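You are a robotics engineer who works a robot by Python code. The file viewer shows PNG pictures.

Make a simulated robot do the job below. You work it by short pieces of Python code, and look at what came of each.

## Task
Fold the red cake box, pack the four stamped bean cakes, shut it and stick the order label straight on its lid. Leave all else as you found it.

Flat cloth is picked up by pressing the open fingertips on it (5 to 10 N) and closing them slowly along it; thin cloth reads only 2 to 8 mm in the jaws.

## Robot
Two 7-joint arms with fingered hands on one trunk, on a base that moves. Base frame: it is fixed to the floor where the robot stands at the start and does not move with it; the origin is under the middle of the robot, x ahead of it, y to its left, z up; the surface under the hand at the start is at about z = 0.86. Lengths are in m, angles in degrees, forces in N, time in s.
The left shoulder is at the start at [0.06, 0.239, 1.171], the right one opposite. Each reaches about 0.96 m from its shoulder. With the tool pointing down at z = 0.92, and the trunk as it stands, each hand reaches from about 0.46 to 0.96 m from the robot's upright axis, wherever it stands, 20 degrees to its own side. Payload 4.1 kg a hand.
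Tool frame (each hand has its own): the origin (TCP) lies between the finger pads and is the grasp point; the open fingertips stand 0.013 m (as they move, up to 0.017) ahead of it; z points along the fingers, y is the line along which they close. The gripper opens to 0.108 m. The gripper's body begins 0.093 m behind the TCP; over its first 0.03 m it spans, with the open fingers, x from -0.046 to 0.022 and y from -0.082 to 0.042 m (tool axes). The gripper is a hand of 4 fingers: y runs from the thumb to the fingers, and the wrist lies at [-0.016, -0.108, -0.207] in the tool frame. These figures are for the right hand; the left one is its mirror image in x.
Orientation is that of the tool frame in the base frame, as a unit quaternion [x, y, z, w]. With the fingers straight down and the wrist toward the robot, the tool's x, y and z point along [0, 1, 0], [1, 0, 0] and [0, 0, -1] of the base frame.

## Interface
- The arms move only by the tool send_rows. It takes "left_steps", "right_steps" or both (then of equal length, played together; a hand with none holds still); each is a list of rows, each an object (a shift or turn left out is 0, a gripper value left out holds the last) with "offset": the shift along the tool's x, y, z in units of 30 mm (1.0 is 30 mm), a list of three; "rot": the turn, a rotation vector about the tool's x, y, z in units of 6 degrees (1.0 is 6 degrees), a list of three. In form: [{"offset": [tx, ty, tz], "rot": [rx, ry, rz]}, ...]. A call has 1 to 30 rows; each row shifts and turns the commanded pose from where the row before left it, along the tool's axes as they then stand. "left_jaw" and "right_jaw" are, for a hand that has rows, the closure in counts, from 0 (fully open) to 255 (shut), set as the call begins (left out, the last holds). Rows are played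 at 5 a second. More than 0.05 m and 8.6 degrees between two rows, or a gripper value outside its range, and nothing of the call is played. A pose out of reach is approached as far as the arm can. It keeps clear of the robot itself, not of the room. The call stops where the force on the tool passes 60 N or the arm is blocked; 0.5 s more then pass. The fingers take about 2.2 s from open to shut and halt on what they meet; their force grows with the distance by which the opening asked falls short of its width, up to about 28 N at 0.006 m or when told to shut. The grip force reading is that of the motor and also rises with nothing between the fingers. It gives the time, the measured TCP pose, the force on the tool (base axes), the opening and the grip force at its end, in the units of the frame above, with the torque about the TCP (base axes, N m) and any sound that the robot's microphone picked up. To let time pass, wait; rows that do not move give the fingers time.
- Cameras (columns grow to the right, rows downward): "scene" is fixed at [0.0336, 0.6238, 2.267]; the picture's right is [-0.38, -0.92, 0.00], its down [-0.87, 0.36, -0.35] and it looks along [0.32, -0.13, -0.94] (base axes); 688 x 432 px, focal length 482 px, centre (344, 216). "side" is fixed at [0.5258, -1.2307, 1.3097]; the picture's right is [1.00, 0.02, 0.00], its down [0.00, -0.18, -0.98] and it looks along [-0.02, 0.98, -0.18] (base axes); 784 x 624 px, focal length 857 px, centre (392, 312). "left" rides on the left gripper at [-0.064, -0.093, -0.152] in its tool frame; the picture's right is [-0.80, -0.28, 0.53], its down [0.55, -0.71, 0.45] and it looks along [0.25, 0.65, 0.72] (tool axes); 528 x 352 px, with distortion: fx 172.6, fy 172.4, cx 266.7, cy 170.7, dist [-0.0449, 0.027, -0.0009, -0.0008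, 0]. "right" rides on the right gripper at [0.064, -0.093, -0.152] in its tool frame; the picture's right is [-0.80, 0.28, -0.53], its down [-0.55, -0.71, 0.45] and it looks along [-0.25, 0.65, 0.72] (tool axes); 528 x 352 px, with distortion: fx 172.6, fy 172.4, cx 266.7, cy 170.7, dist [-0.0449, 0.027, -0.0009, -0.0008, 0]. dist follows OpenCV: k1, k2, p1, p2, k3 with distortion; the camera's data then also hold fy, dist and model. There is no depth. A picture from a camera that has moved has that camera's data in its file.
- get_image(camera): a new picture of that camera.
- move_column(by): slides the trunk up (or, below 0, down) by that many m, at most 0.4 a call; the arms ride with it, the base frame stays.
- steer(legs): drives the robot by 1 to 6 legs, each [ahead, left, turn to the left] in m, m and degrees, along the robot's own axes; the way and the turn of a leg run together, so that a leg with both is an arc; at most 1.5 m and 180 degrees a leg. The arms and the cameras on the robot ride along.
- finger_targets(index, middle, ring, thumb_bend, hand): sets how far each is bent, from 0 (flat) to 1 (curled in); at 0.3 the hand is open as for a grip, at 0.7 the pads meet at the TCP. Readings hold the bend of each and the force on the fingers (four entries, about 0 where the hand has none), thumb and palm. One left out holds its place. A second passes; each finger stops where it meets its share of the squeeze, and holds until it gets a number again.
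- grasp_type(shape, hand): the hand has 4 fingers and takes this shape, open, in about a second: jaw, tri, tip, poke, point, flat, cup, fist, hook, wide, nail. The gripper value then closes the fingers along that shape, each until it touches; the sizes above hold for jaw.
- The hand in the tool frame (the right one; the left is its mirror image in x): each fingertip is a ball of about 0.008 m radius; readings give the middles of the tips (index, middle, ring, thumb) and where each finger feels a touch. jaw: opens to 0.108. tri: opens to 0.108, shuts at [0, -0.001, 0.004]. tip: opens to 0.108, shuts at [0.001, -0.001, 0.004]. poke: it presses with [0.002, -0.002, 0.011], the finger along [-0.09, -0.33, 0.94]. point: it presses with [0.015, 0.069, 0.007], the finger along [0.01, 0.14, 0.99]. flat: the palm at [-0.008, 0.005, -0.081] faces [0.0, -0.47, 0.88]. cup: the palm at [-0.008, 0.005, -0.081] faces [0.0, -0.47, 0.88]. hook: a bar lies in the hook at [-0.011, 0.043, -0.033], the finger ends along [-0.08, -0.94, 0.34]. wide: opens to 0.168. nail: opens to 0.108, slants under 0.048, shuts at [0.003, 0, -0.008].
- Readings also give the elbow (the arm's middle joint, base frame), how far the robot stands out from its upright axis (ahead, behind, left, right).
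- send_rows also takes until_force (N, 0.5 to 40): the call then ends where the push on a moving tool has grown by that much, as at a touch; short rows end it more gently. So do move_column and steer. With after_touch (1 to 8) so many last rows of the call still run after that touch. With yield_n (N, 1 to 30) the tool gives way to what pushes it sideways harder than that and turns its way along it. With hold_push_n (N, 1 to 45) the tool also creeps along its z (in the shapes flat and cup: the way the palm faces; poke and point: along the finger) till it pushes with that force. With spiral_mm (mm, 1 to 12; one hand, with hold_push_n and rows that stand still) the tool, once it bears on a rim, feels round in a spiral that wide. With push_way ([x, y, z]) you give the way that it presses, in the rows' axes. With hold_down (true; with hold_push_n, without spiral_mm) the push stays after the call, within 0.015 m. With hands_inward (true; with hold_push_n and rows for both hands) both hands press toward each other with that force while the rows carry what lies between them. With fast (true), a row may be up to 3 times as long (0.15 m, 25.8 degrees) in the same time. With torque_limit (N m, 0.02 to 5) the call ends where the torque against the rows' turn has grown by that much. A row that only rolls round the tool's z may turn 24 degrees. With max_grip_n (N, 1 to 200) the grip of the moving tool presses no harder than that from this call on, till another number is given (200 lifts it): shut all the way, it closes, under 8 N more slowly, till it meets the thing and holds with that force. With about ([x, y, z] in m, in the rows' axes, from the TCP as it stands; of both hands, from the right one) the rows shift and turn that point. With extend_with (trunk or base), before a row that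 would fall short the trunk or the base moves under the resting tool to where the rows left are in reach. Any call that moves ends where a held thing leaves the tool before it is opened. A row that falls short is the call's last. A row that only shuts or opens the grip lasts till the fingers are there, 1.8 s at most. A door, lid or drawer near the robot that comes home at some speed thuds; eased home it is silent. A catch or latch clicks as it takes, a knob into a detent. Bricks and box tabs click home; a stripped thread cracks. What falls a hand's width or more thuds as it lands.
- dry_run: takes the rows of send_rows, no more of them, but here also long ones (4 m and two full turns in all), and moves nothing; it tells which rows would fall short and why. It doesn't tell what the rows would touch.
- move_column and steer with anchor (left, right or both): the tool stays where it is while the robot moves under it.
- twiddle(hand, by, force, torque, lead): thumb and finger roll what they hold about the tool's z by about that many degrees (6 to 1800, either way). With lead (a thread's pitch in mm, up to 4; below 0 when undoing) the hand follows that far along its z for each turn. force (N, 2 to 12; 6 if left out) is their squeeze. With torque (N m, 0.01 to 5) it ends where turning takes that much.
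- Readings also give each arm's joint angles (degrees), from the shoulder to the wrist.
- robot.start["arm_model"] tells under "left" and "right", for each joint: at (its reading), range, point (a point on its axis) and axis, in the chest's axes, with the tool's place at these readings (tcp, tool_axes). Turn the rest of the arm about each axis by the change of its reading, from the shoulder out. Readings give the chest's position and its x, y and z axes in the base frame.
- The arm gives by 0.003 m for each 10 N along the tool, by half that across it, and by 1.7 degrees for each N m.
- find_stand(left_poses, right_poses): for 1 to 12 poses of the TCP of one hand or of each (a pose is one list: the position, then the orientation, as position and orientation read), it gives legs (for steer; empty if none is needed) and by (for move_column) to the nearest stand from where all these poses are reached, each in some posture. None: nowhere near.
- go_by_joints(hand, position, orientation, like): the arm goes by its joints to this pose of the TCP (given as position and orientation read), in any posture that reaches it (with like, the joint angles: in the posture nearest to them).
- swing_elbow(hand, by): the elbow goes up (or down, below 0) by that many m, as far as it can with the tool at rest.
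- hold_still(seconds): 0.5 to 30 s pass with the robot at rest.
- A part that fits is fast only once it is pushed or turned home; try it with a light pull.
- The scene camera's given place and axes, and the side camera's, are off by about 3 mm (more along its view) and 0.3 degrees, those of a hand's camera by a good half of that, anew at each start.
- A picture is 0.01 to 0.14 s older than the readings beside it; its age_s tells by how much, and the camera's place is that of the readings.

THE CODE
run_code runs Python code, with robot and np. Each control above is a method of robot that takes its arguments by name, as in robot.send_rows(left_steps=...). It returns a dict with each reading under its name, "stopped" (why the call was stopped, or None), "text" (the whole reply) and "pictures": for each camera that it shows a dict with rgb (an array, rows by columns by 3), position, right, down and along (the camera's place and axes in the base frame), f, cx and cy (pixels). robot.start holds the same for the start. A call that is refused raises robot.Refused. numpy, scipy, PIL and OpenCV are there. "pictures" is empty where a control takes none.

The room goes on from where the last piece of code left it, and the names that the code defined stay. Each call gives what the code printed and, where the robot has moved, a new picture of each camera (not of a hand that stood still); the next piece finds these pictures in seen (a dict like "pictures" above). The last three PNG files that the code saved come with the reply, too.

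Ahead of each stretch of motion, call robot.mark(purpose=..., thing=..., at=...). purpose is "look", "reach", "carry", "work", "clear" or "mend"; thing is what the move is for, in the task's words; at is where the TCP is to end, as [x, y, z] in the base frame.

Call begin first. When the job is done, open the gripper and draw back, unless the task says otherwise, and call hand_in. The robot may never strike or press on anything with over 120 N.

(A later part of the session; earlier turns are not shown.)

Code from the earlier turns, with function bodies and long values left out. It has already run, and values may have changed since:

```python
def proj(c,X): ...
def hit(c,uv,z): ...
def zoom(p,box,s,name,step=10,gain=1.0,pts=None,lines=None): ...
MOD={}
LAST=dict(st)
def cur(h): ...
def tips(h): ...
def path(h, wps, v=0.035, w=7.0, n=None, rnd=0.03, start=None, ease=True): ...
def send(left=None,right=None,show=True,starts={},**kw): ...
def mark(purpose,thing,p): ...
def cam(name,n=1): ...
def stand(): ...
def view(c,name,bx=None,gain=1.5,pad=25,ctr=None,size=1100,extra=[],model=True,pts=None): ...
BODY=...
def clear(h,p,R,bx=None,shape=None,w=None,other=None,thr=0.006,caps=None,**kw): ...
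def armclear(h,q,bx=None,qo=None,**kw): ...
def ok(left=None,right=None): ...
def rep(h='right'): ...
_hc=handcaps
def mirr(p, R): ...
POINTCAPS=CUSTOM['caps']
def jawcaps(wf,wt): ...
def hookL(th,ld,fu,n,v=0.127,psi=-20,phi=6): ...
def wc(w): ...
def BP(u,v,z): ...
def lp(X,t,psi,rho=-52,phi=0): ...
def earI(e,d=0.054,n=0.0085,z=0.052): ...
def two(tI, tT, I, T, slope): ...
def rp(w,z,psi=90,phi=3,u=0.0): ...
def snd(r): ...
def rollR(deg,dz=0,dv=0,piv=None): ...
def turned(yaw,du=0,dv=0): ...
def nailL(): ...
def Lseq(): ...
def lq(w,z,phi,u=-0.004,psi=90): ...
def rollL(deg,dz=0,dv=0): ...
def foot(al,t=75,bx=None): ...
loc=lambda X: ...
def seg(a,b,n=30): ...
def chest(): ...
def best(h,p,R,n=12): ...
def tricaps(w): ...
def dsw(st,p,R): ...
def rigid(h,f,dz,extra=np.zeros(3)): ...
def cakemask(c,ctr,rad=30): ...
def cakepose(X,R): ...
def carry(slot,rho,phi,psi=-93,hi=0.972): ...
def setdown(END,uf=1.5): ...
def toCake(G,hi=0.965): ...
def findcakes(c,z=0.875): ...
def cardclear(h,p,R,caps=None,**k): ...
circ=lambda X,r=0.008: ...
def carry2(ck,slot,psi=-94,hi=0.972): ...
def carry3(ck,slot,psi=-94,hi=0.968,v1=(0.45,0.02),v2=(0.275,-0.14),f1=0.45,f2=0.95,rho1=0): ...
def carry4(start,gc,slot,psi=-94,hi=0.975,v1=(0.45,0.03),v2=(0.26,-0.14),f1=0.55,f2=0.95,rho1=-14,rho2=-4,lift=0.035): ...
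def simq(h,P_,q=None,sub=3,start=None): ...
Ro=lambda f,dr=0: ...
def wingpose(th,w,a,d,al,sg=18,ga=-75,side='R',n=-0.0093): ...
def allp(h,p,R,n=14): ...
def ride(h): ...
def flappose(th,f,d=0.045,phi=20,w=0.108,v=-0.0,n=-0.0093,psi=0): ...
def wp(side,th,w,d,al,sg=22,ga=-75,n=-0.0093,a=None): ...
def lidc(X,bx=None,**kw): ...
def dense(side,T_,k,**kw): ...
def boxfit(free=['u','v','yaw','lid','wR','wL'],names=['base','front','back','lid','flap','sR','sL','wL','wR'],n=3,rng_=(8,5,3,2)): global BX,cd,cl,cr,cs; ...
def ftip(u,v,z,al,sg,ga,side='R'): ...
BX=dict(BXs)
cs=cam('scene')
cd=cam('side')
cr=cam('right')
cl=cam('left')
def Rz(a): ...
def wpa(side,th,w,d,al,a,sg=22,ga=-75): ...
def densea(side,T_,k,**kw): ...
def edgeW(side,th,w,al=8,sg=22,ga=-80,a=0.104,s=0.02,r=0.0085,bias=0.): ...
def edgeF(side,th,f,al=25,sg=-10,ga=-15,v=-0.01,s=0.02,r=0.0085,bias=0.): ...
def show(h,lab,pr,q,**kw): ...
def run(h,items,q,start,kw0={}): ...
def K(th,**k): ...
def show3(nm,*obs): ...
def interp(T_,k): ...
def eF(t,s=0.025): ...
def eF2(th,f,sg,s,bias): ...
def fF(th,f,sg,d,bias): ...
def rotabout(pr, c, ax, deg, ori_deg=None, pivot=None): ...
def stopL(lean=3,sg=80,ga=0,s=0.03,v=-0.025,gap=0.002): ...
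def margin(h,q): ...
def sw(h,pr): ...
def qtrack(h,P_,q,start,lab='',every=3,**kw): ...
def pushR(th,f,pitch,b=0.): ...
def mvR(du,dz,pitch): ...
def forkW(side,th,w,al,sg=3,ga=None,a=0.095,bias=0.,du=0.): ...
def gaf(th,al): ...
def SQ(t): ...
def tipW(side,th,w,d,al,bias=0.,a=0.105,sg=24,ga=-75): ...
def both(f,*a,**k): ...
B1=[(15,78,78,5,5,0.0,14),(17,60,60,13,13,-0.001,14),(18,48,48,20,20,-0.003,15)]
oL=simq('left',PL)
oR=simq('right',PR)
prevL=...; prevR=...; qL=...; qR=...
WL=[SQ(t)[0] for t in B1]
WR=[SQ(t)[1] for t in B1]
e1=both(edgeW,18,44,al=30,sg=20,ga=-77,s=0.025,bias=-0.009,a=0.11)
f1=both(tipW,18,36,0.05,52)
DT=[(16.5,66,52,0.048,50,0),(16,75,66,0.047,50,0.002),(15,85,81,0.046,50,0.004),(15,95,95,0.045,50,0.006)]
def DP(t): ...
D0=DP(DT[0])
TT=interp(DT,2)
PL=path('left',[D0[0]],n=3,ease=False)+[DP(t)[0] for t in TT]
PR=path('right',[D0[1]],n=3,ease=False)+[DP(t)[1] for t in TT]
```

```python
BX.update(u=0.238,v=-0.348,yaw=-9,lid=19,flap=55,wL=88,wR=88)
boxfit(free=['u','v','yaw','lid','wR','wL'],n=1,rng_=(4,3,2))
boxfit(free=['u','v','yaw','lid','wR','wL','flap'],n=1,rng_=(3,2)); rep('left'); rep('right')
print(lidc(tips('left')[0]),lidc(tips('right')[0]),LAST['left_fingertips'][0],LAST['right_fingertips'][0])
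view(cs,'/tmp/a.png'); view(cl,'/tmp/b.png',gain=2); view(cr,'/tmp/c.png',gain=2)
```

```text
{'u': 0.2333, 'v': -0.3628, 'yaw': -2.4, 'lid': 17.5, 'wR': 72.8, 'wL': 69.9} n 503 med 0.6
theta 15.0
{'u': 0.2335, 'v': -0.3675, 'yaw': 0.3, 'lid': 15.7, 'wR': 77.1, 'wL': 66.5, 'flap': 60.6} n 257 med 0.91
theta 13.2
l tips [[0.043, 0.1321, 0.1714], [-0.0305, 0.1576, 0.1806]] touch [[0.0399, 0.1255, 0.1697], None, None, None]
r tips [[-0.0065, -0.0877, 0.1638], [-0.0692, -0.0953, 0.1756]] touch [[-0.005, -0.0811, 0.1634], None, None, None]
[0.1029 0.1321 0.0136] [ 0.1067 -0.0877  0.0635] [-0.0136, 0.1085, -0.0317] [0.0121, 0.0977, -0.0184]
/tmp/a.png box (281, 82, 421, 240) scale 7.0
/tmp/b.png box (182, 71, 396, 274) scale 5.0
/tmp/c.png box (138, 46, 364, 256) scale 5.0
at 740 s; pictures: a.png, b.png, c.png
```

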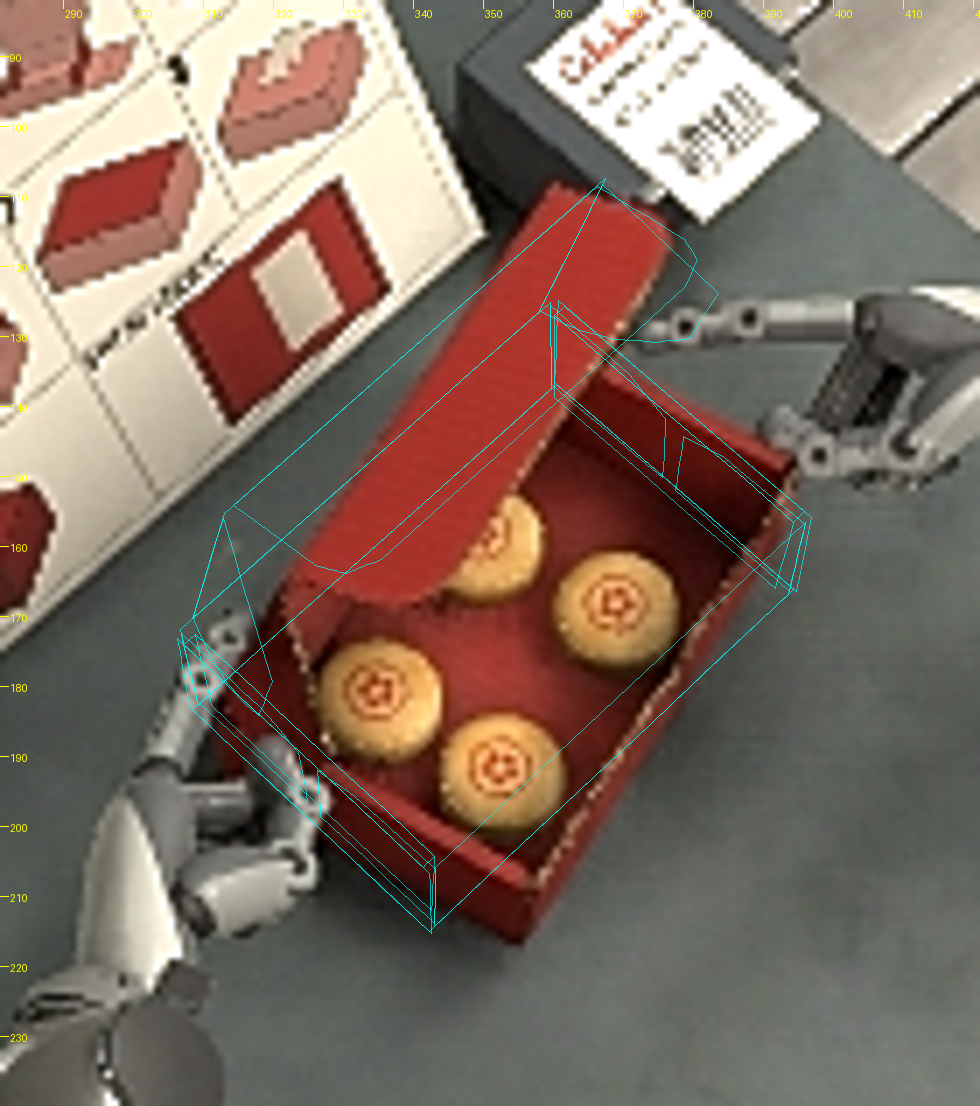

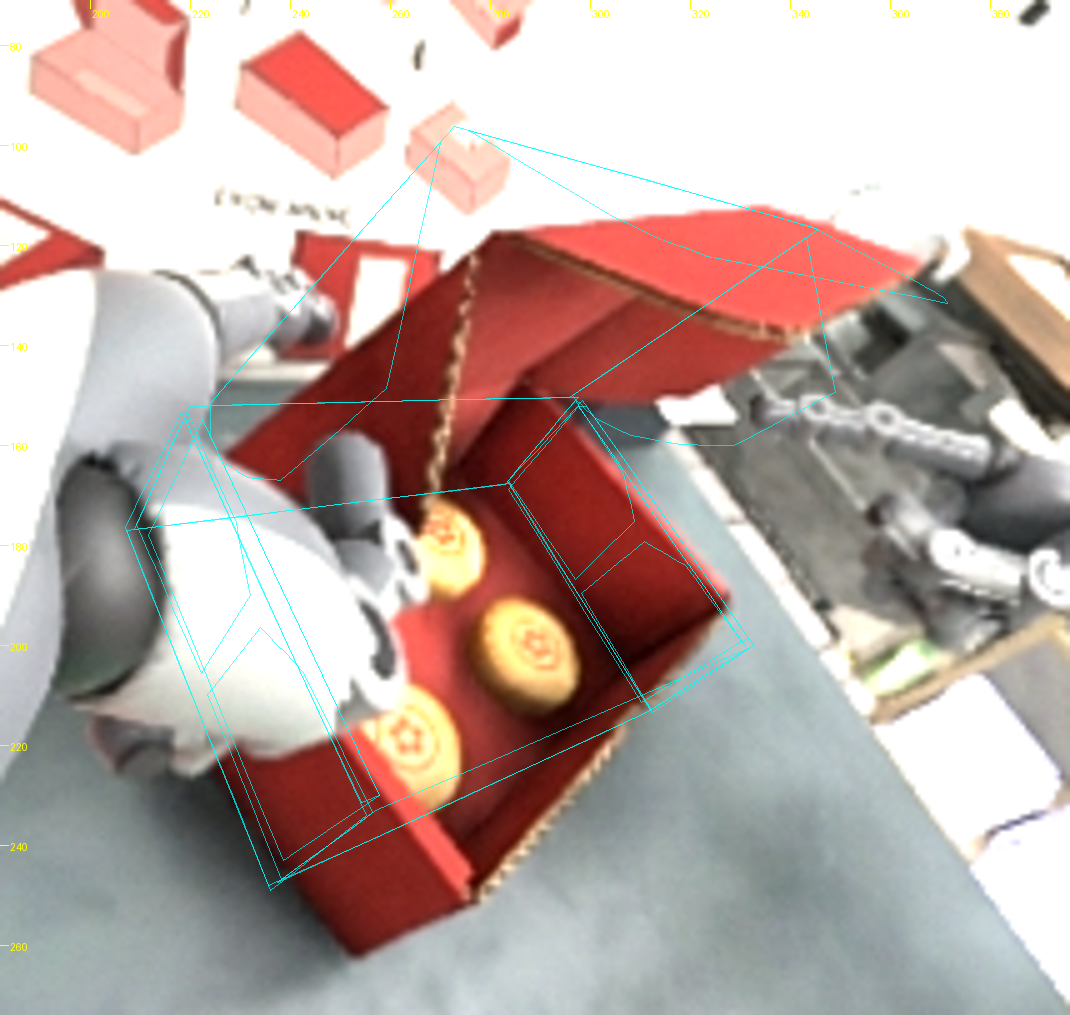

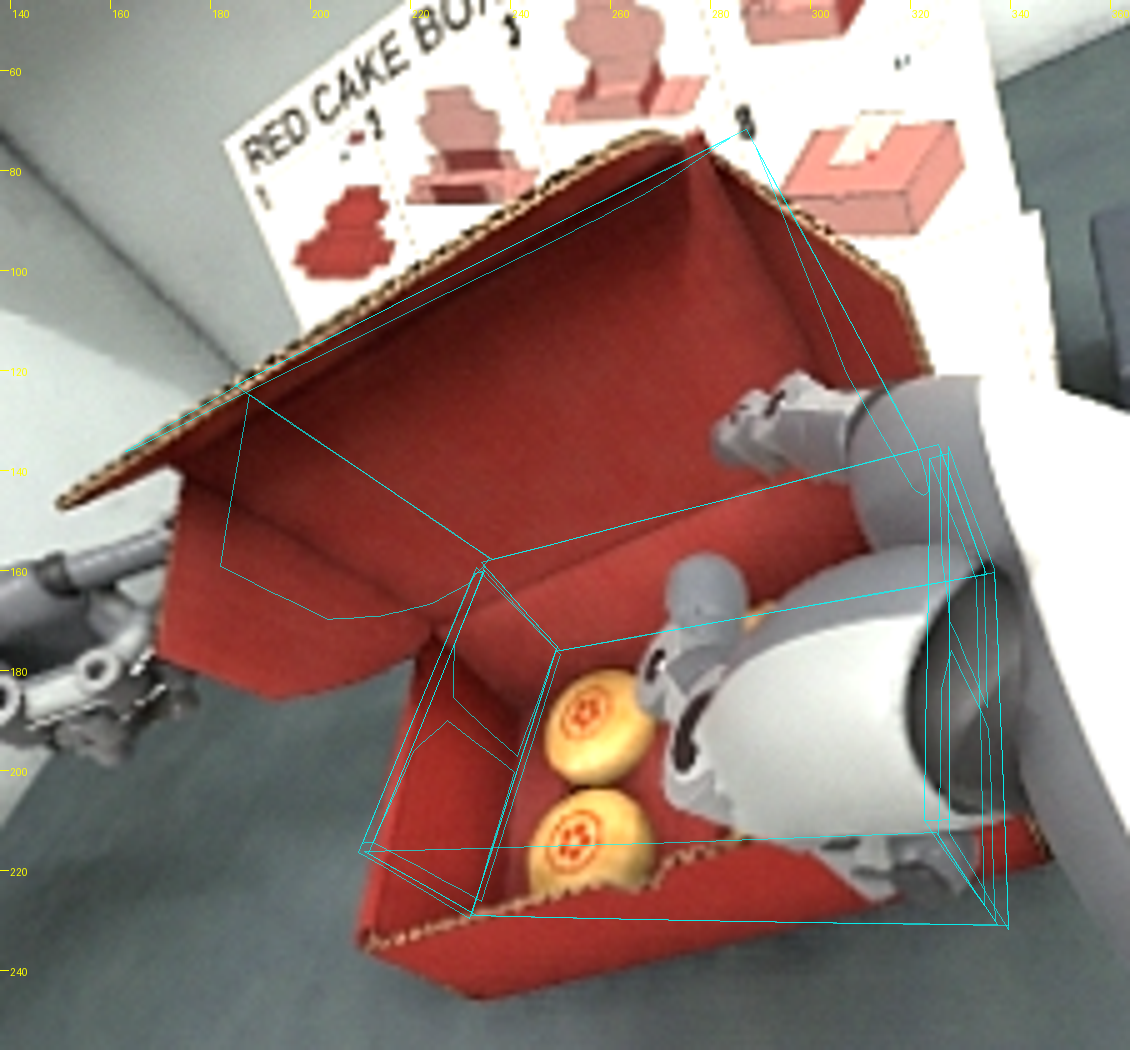

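```python
BX.update(u=0.222,v=-0.357,yaw=16,lid=20,flap=55,wL=58,wR=52)
boxfit(free=['u','v','yaw','lid','wR','wL'],n=2)
boxfit(free=['u','v','yaw','lid','wR','wL','flap'],n=2,rng_=(3,2)); rep('left'); rep('right')
print(clear('left',*cur('left'),caps=POINTCAPS,thr=0.03),'//',clear('right',*cur('right'),caps=POINTCAPS,thr=0.03))
view(cs,'/tmp/a.png'); view(cd,'/tmp/b.png')
```

```text
{'u': 0.2264, 'v': -0.3635, 'yaw': 15.0, 'lid': 16.9, 'wR': 60.8, 'wL': 58.0} n 767 med 0.7
theta 14.4
{'u': 0.2268, 'v': -0.3635, 'yaw': 14.9, 'lid': 17.3, 'wR': 60.8, 'wL': 56.9, 'flap': 54.1} n 761 med 0.63
theta 14.8
l tips [[0.0805, 0.1114, 0.1714], [0.0158, 0.1546, 0.1806]] touch [[0.0758, 0.1058, 0.1697], None, None, None]
r tips [[-0.023, -0.0888, 0.1638], [-0.0856, -0.0803, 0.1756]] touch [[-0.0199, -0.0827, 0.1634], None, None, None]
i2-lid 8, i3-lid 3, i1-wL 26, i2-wL 8, i3-wL 3, m1-wL 13, m2-wL 14, m3-wL 25, r1-wL 23, r2-wL 24, t2-wL 6, t3-wL 5, | other t3-i3 211 // | other t3-i3 211
/tmp/a.png box (285, 83, 418, 243) scale 7.0
/tmp/b.png box (368, 237, 562, 439) scale 5.5
at 740 s; pictures: a.png, b.png
```

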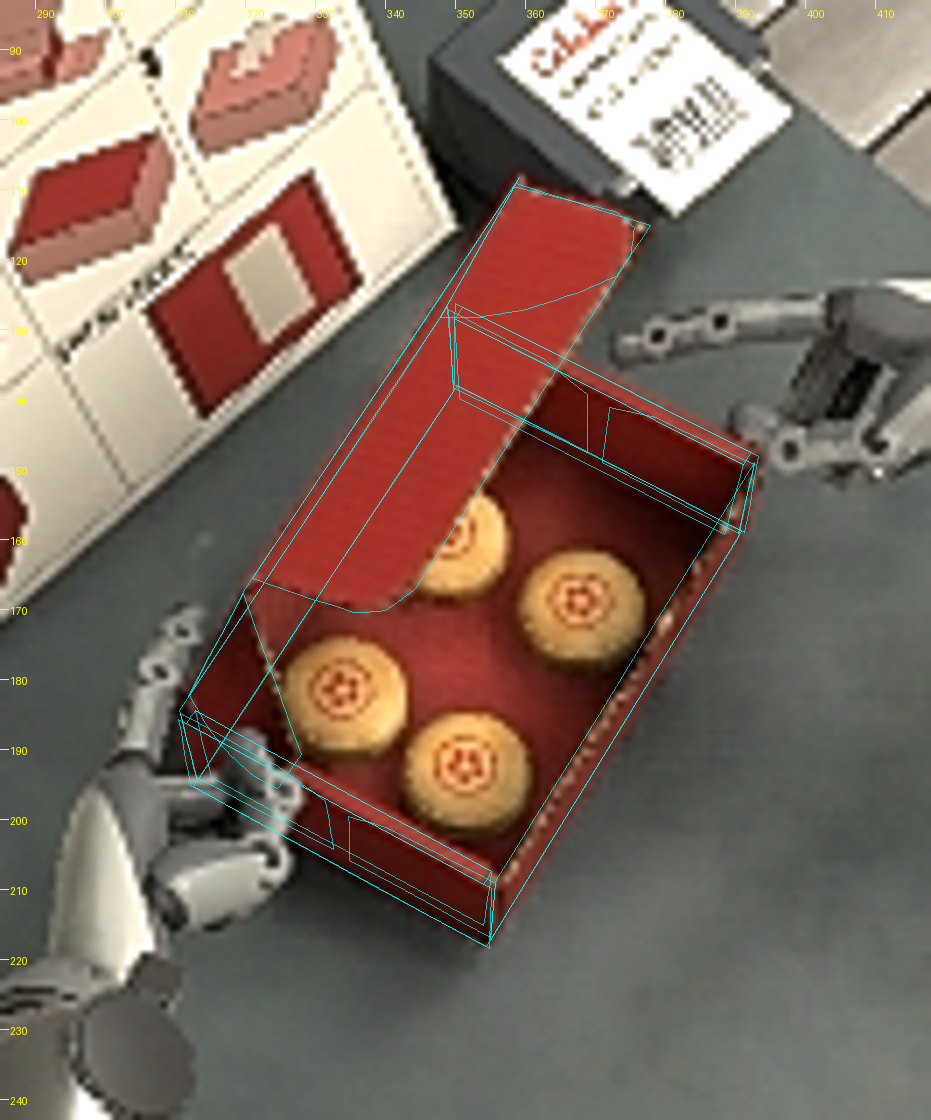

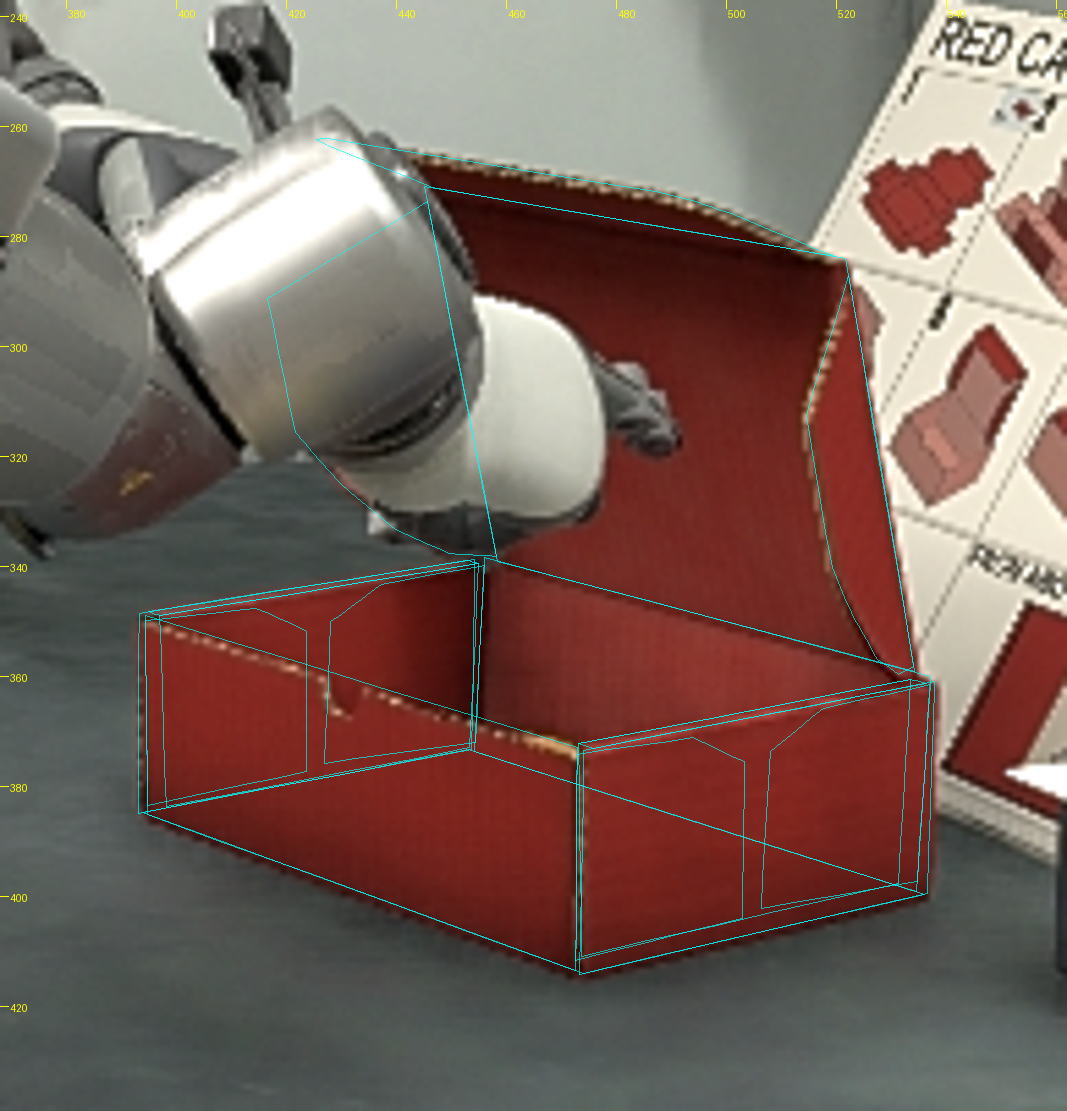

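```python
import inspect
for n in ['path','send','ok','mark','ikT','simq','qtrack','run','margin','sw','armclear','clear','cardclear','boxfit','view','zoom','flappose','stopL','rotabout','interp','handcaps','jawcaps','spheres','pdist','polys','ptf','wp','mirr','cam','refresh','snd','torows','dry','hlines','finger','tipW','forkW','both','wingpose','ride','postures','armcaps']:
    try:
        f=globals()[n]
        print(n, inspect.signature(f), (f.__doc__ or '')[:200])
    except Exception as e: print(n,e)
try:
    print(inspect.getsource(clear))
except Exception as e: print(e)
for c in ['scene','side','left','right']:
    r=robot.get_image(camera=c)
    seen[c]=r['pictures'][c]
from PIL import Image
for c in ['scene','side']:
    Image.fromarray(seen[c]['rgb']).resize((seen[c]['rgb'].shape[1]*2,seen[c]['rgb'].shape[0]*2)).save(f'/tmp/n_{c}.png')
Image.fromarray(np.vstack([seen['left']['rgb'],seen['right']['rgb']])).resize((1056,1408)).save('/tmp/n_h.png')
```

```text
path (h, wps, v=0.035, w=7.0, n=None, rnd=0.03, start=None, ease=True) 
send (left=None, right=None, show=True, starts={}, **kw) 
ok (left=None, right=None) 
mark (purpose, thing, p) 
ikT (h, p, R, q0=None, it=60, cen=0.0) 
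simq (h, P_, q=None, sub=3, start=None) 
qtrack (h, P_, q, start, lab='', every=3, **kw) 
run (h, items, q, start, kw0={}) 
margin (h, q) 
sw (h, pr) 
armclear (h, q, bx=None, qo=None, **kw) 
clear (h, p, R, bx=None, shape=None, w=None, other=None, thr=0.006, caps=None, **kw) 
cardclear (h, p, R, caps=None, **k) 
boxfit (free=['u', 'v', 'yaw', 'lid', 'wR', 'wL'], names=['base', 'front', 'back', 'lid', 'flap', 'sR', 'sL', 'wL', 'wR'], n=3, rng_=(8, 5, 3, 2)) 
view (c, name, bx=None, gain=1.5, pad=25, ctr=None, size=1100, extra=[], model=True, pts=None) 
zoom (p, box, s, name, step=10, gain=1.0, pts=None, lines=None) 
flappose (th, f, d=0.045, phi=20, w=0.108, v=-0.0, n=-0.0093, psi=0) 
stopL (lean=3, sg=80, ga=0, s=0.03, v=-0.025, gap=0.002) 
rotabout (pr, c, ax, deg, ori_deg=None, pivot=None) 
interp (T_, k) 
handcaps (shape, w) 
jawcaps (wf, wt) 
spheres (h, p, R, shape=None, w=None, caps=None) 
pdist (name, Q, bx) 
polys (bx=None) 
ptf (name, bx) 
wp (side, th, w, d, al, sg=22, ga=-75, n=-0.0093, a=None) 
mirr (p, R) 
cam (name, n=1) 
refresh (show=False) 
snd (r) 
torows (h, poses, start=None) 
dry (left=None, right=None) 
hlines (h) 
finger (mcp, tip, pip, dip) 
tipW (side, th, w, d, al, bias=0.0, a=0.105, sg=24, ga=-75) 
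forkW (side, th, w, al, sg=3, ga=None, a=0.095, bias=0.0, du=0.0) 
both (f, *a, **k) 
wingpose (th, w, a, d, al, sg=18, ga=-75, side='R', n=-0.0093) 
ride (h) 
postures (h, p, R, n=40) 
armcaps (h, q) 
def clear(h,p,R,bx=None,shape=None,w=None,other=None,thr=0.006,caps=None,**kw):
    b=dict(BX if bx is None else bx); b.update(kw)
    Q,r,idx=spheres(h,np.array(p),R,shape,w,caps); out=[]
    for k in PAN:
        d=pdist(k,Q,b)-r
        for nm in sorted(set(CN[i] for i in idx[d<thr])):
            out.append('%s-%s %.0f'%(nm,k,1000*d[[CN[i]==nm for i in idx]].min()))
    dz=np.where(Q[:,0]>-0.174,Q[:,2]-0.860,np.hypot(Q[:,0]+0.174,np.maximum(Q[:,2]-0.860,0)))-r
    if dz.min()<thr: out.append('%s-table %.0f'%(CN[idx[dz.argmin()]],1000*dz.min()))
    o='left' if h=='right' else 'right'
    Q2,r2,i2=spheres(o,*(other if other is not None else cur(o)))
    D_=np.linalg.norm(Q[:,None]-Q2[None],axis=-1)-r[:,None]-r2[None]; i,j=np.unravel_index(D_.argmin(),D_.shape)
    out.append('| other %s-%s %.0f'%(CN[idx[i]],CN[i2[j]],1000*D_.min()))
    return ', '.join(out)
at 740 s; pictures: n_scene.png, n_side.png, n_h.png
```

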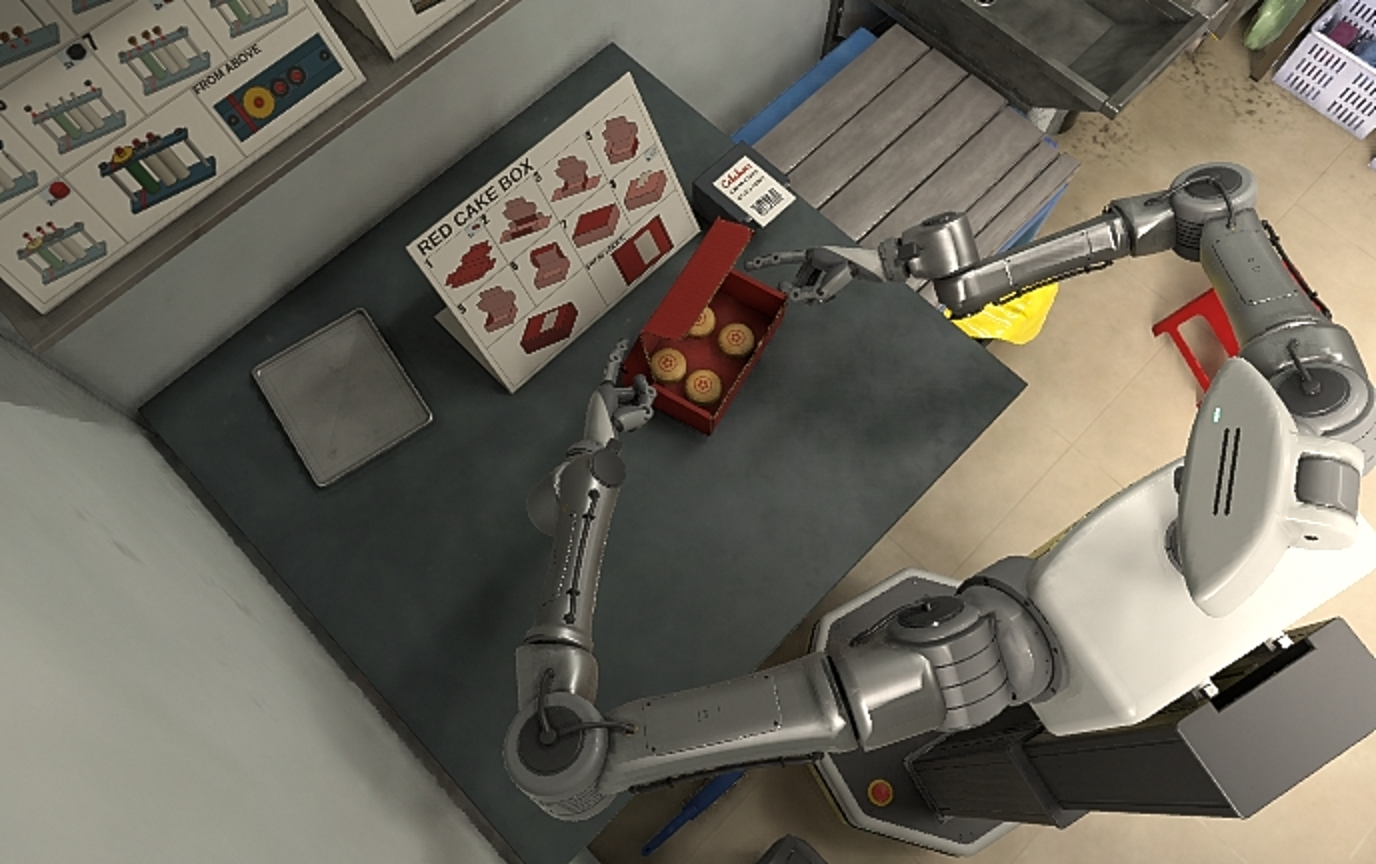

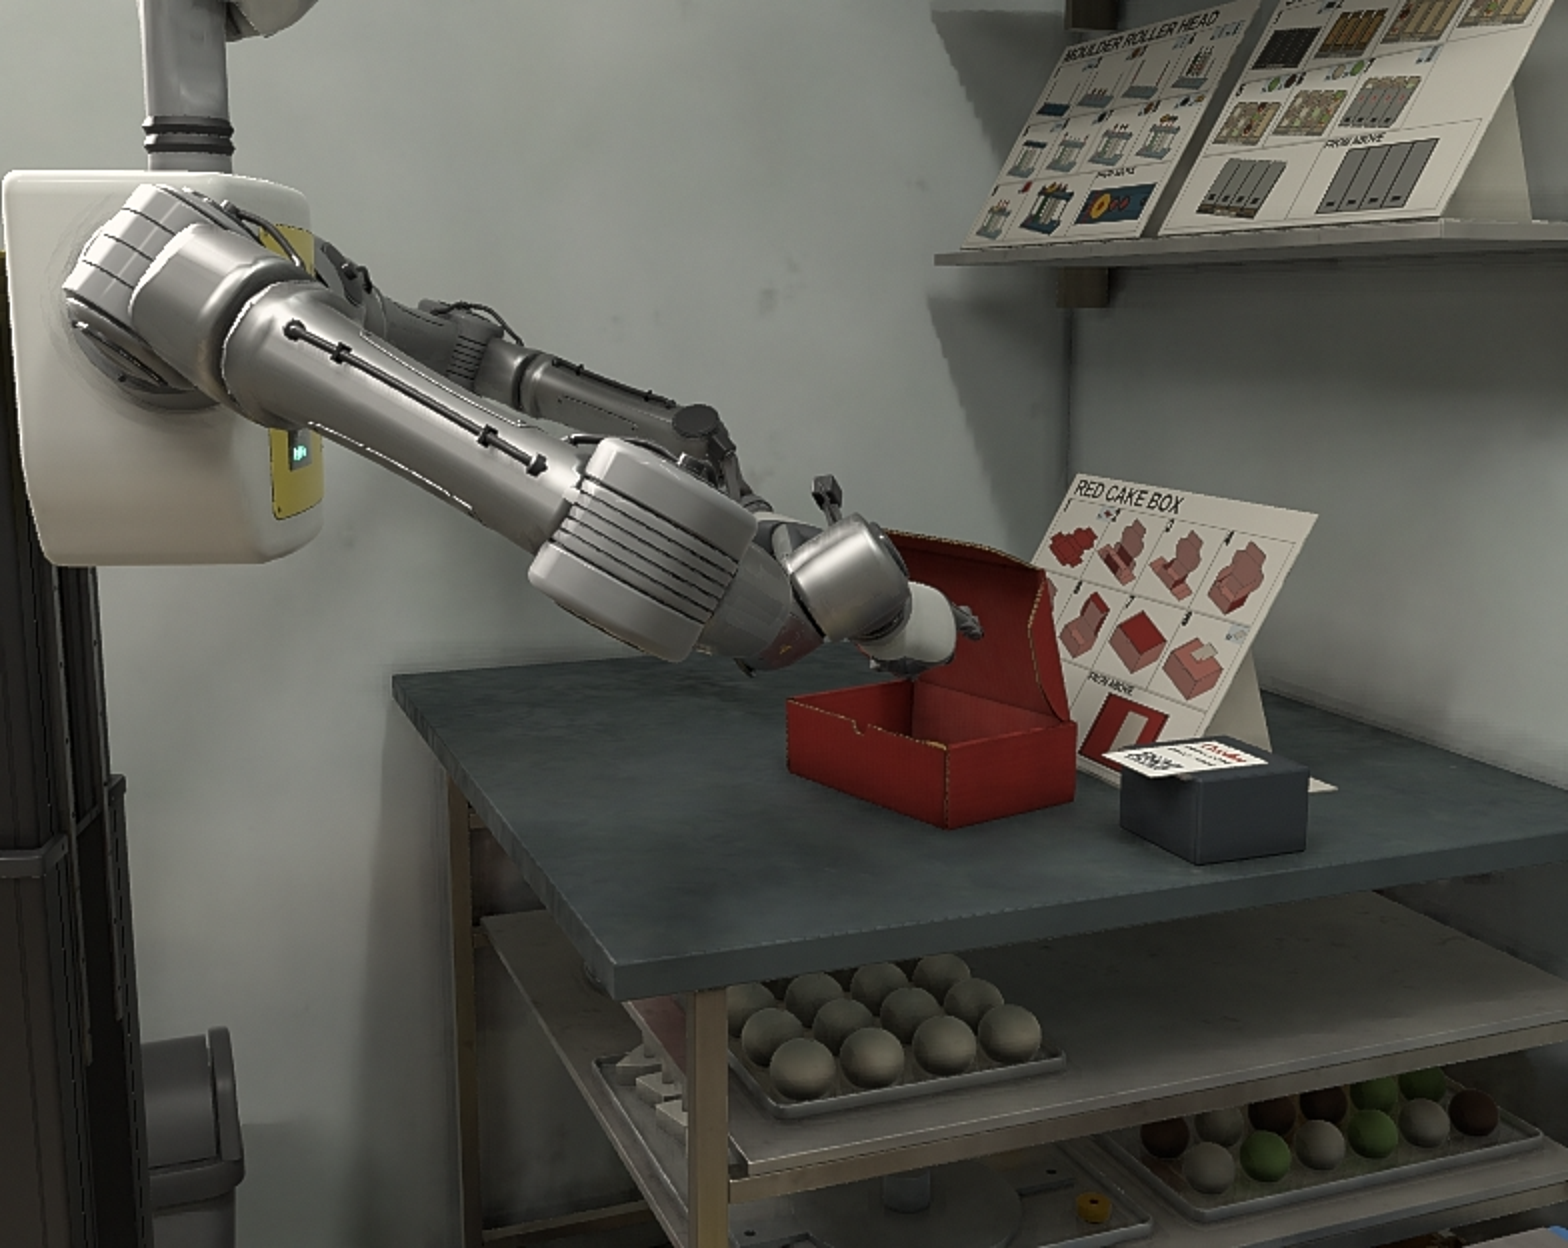

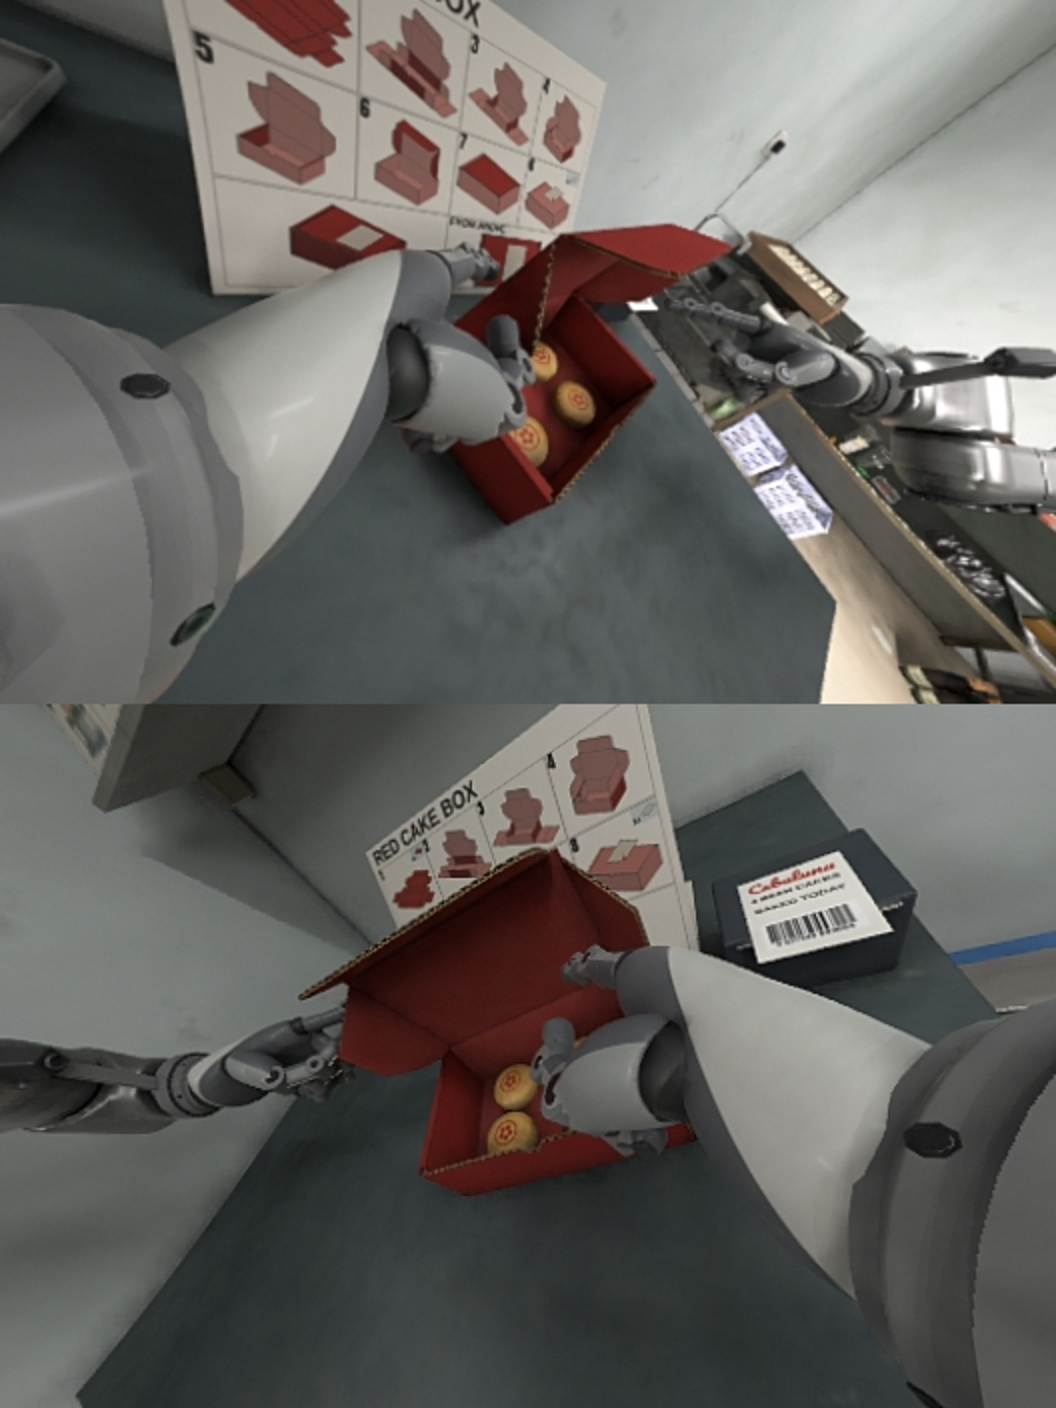

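```python
print({k:LAST[k] for k in LAST if 'stand' in k or 'out' in k or 'chest' in k})
print(MOD['right']['rng'].T, MOD['left']['rng'].T)
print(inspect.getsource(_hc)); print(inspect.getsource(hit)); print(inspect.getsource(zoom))
cs=cam('scene',2)
L=[]
for u in np.arange(-1.0,0.01,0.1): L.append(np.array([[u,v,0] for v in np.linspace(-1.3,0,8)]))
for v in np.arange(-1.3,0.01,0.1): L.append(np.array([[u,v,0] for u in np.linspace(-1.0,0,8)]))
zoom(cs,(380,40,688,432),3,'fl',step=20,gain=1.2,lines=L)
print(proj(cs,np.array([[0,-1.0,0],[-0.5,-1.0,0],[-0.5,-0.5,0]])))
```

```text
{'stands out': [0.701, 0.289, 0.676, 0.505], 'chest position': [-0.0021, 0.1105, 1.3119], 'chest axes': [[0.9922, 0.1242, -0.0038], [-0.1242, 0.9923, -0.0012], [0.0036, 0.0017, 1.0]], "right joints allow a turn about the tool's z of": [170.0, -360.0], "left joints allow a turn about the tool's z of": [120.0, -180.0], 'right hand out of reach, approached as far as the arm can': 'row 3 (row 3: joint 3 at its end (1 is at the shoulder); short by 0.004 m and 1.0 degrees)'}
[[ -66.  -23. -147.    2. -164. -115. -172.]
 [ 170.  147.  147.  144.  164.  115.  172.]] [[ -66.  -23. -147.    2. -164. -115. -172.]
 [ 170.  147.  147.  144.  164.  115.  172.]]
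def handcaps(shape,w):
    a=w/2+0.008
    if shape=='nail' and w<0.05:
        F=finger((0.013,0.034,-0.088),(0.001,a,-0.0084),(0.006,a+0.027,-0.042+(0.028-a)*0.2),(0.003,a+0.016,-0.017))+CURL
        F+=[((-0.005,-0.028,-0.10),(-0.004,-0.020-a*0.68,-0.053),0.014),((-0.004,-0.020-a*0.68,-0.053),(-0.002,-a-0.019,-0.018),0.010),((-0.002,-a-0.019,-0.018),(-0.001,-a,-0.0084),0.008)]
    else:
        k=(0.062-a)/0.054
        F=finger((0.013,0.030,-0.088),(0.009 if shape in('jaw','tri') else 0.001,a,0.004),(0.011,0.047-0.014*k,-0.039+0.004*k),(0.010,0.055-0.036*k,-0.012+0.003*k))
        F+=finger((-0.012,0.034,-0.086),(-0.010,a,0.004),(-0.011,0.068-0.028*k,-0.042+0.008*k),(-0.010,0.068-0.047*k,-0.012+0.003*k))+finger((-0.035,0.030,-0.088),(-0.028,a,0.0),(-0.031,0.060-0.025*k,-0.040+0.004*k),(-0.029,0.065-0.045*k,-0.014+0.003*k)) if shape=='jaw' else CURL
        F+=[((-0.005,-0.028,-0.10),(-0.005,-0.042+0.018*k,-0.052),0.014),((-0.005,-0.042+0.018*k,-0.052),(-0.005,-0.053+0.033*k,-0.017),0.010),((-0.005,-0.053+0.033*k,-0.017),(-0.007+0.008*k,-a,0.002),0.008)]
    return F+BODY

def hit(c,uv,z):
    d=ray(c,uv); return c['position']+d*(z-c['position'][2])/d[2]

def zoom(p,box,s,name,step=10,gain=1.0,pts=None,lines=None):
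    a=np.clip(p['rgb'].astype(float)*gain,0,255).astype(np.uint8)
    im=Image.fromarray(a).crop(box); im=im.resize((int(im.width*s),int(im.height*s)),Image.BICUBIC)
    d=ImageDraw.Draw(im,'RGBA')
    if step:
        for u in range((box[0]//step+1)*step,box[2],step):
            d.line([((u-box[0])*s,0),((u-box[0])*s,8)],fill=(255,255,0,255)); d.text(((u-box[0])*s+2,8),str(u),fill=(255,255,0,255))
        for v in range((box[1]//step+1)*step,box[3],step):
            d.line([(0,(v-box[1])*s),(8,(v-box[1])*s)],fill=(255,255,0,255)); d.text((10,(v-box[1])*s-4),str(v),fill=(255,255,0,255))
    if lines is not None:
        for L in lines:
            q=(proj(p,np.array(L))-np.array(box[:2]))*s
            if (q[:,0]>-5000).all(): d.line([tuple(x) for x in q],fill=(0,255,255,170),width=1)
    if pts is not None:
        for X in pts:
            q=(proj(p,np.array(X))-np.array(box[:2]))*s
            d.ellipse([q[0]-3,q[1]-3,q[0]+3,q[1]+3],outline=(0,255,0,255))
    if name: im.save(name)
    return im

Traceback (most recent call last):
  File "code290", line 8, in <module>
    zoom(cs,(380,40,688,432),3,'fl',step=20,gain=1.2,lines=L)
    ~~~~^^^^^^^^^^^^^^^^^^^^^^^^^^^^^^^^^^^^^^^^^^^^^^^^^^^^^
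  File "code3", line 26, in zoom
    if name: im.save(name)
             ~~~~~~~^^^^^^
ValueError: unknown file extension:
at 740 s; pictures: none, as the robot has not moved
```

```python
zoom(cs,(380,40,688,432),3,'/tmp/fl.png',step=20,gain=1.2,lines=L)
print(proj(cs,np.array([[0,-1.0,0],[-0.5,-1.0,0],[-0.5,-0.5,0]])))
for nm,uv,z in [('stool',(577,165),0.3),('stool',(577,165),0.0),('stool2',(598,200),0.0),('stool3',(603,146),0.3),('yellow',(510,170),0.0),('yellow',(510,170),0.25),('base',(455,285),0.25),('base',(410,305),0.25),('base',(405,378),0.25),('base',(490,300),0.25)]:
    print(nm,z,hit(cs,uv,z).round(3))
print(BODY); print(stand())
```

```text
[[470.7012 197.0723]
 [550.4827 264.9131]
 [484.0895 339.86  ]]
stool 0.3 [-0.267 -1.314  0.3  ]
stool 0.0 [-0.273 -1.53   0.   ]
stool2 0.0 [-0.465 -1.444  0.   ]
stool3 0.3 [-0.294 -1.477  0.3  ]
yellow 0.0 [-0.046 -1.261  0.   ]
yellow 0.25 [-0.066 -1.11   0.25 ]
base 0.25 [-0.239 -0.521  0.25 ]
base 0.25 [-0.162 -0.323  0.25 ]
base 0.25 [-0.344 -0.096  0.25 ]
base 0.25 [-0.384 -0.576  0.25 ]
[((0.01, -0.052, -0.122), (0.01, 0.028, -0.09), 0.016), ((-0.013, -0.052, -0.122), (-0.013, 0.028, -0.09), 0.016), ((-0.036, -0.052, -0.122), (-0.036, 0.028, -0.09), 0.016), ((-0.016, -0.108, -0.207), (-0.016, -0.066, -0.151), 0.038), ((-0.016, -0.108, -0.207), (-0.016, -0.115, -0.216), 0.047), ((0.064, -0.093, -0.152), (0.03, -0.1, -0.17), 0.022)]
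(array([-0.4637, -0.3511]), np.float64(-15.23))
at 740 s; pictures: fl.png
```

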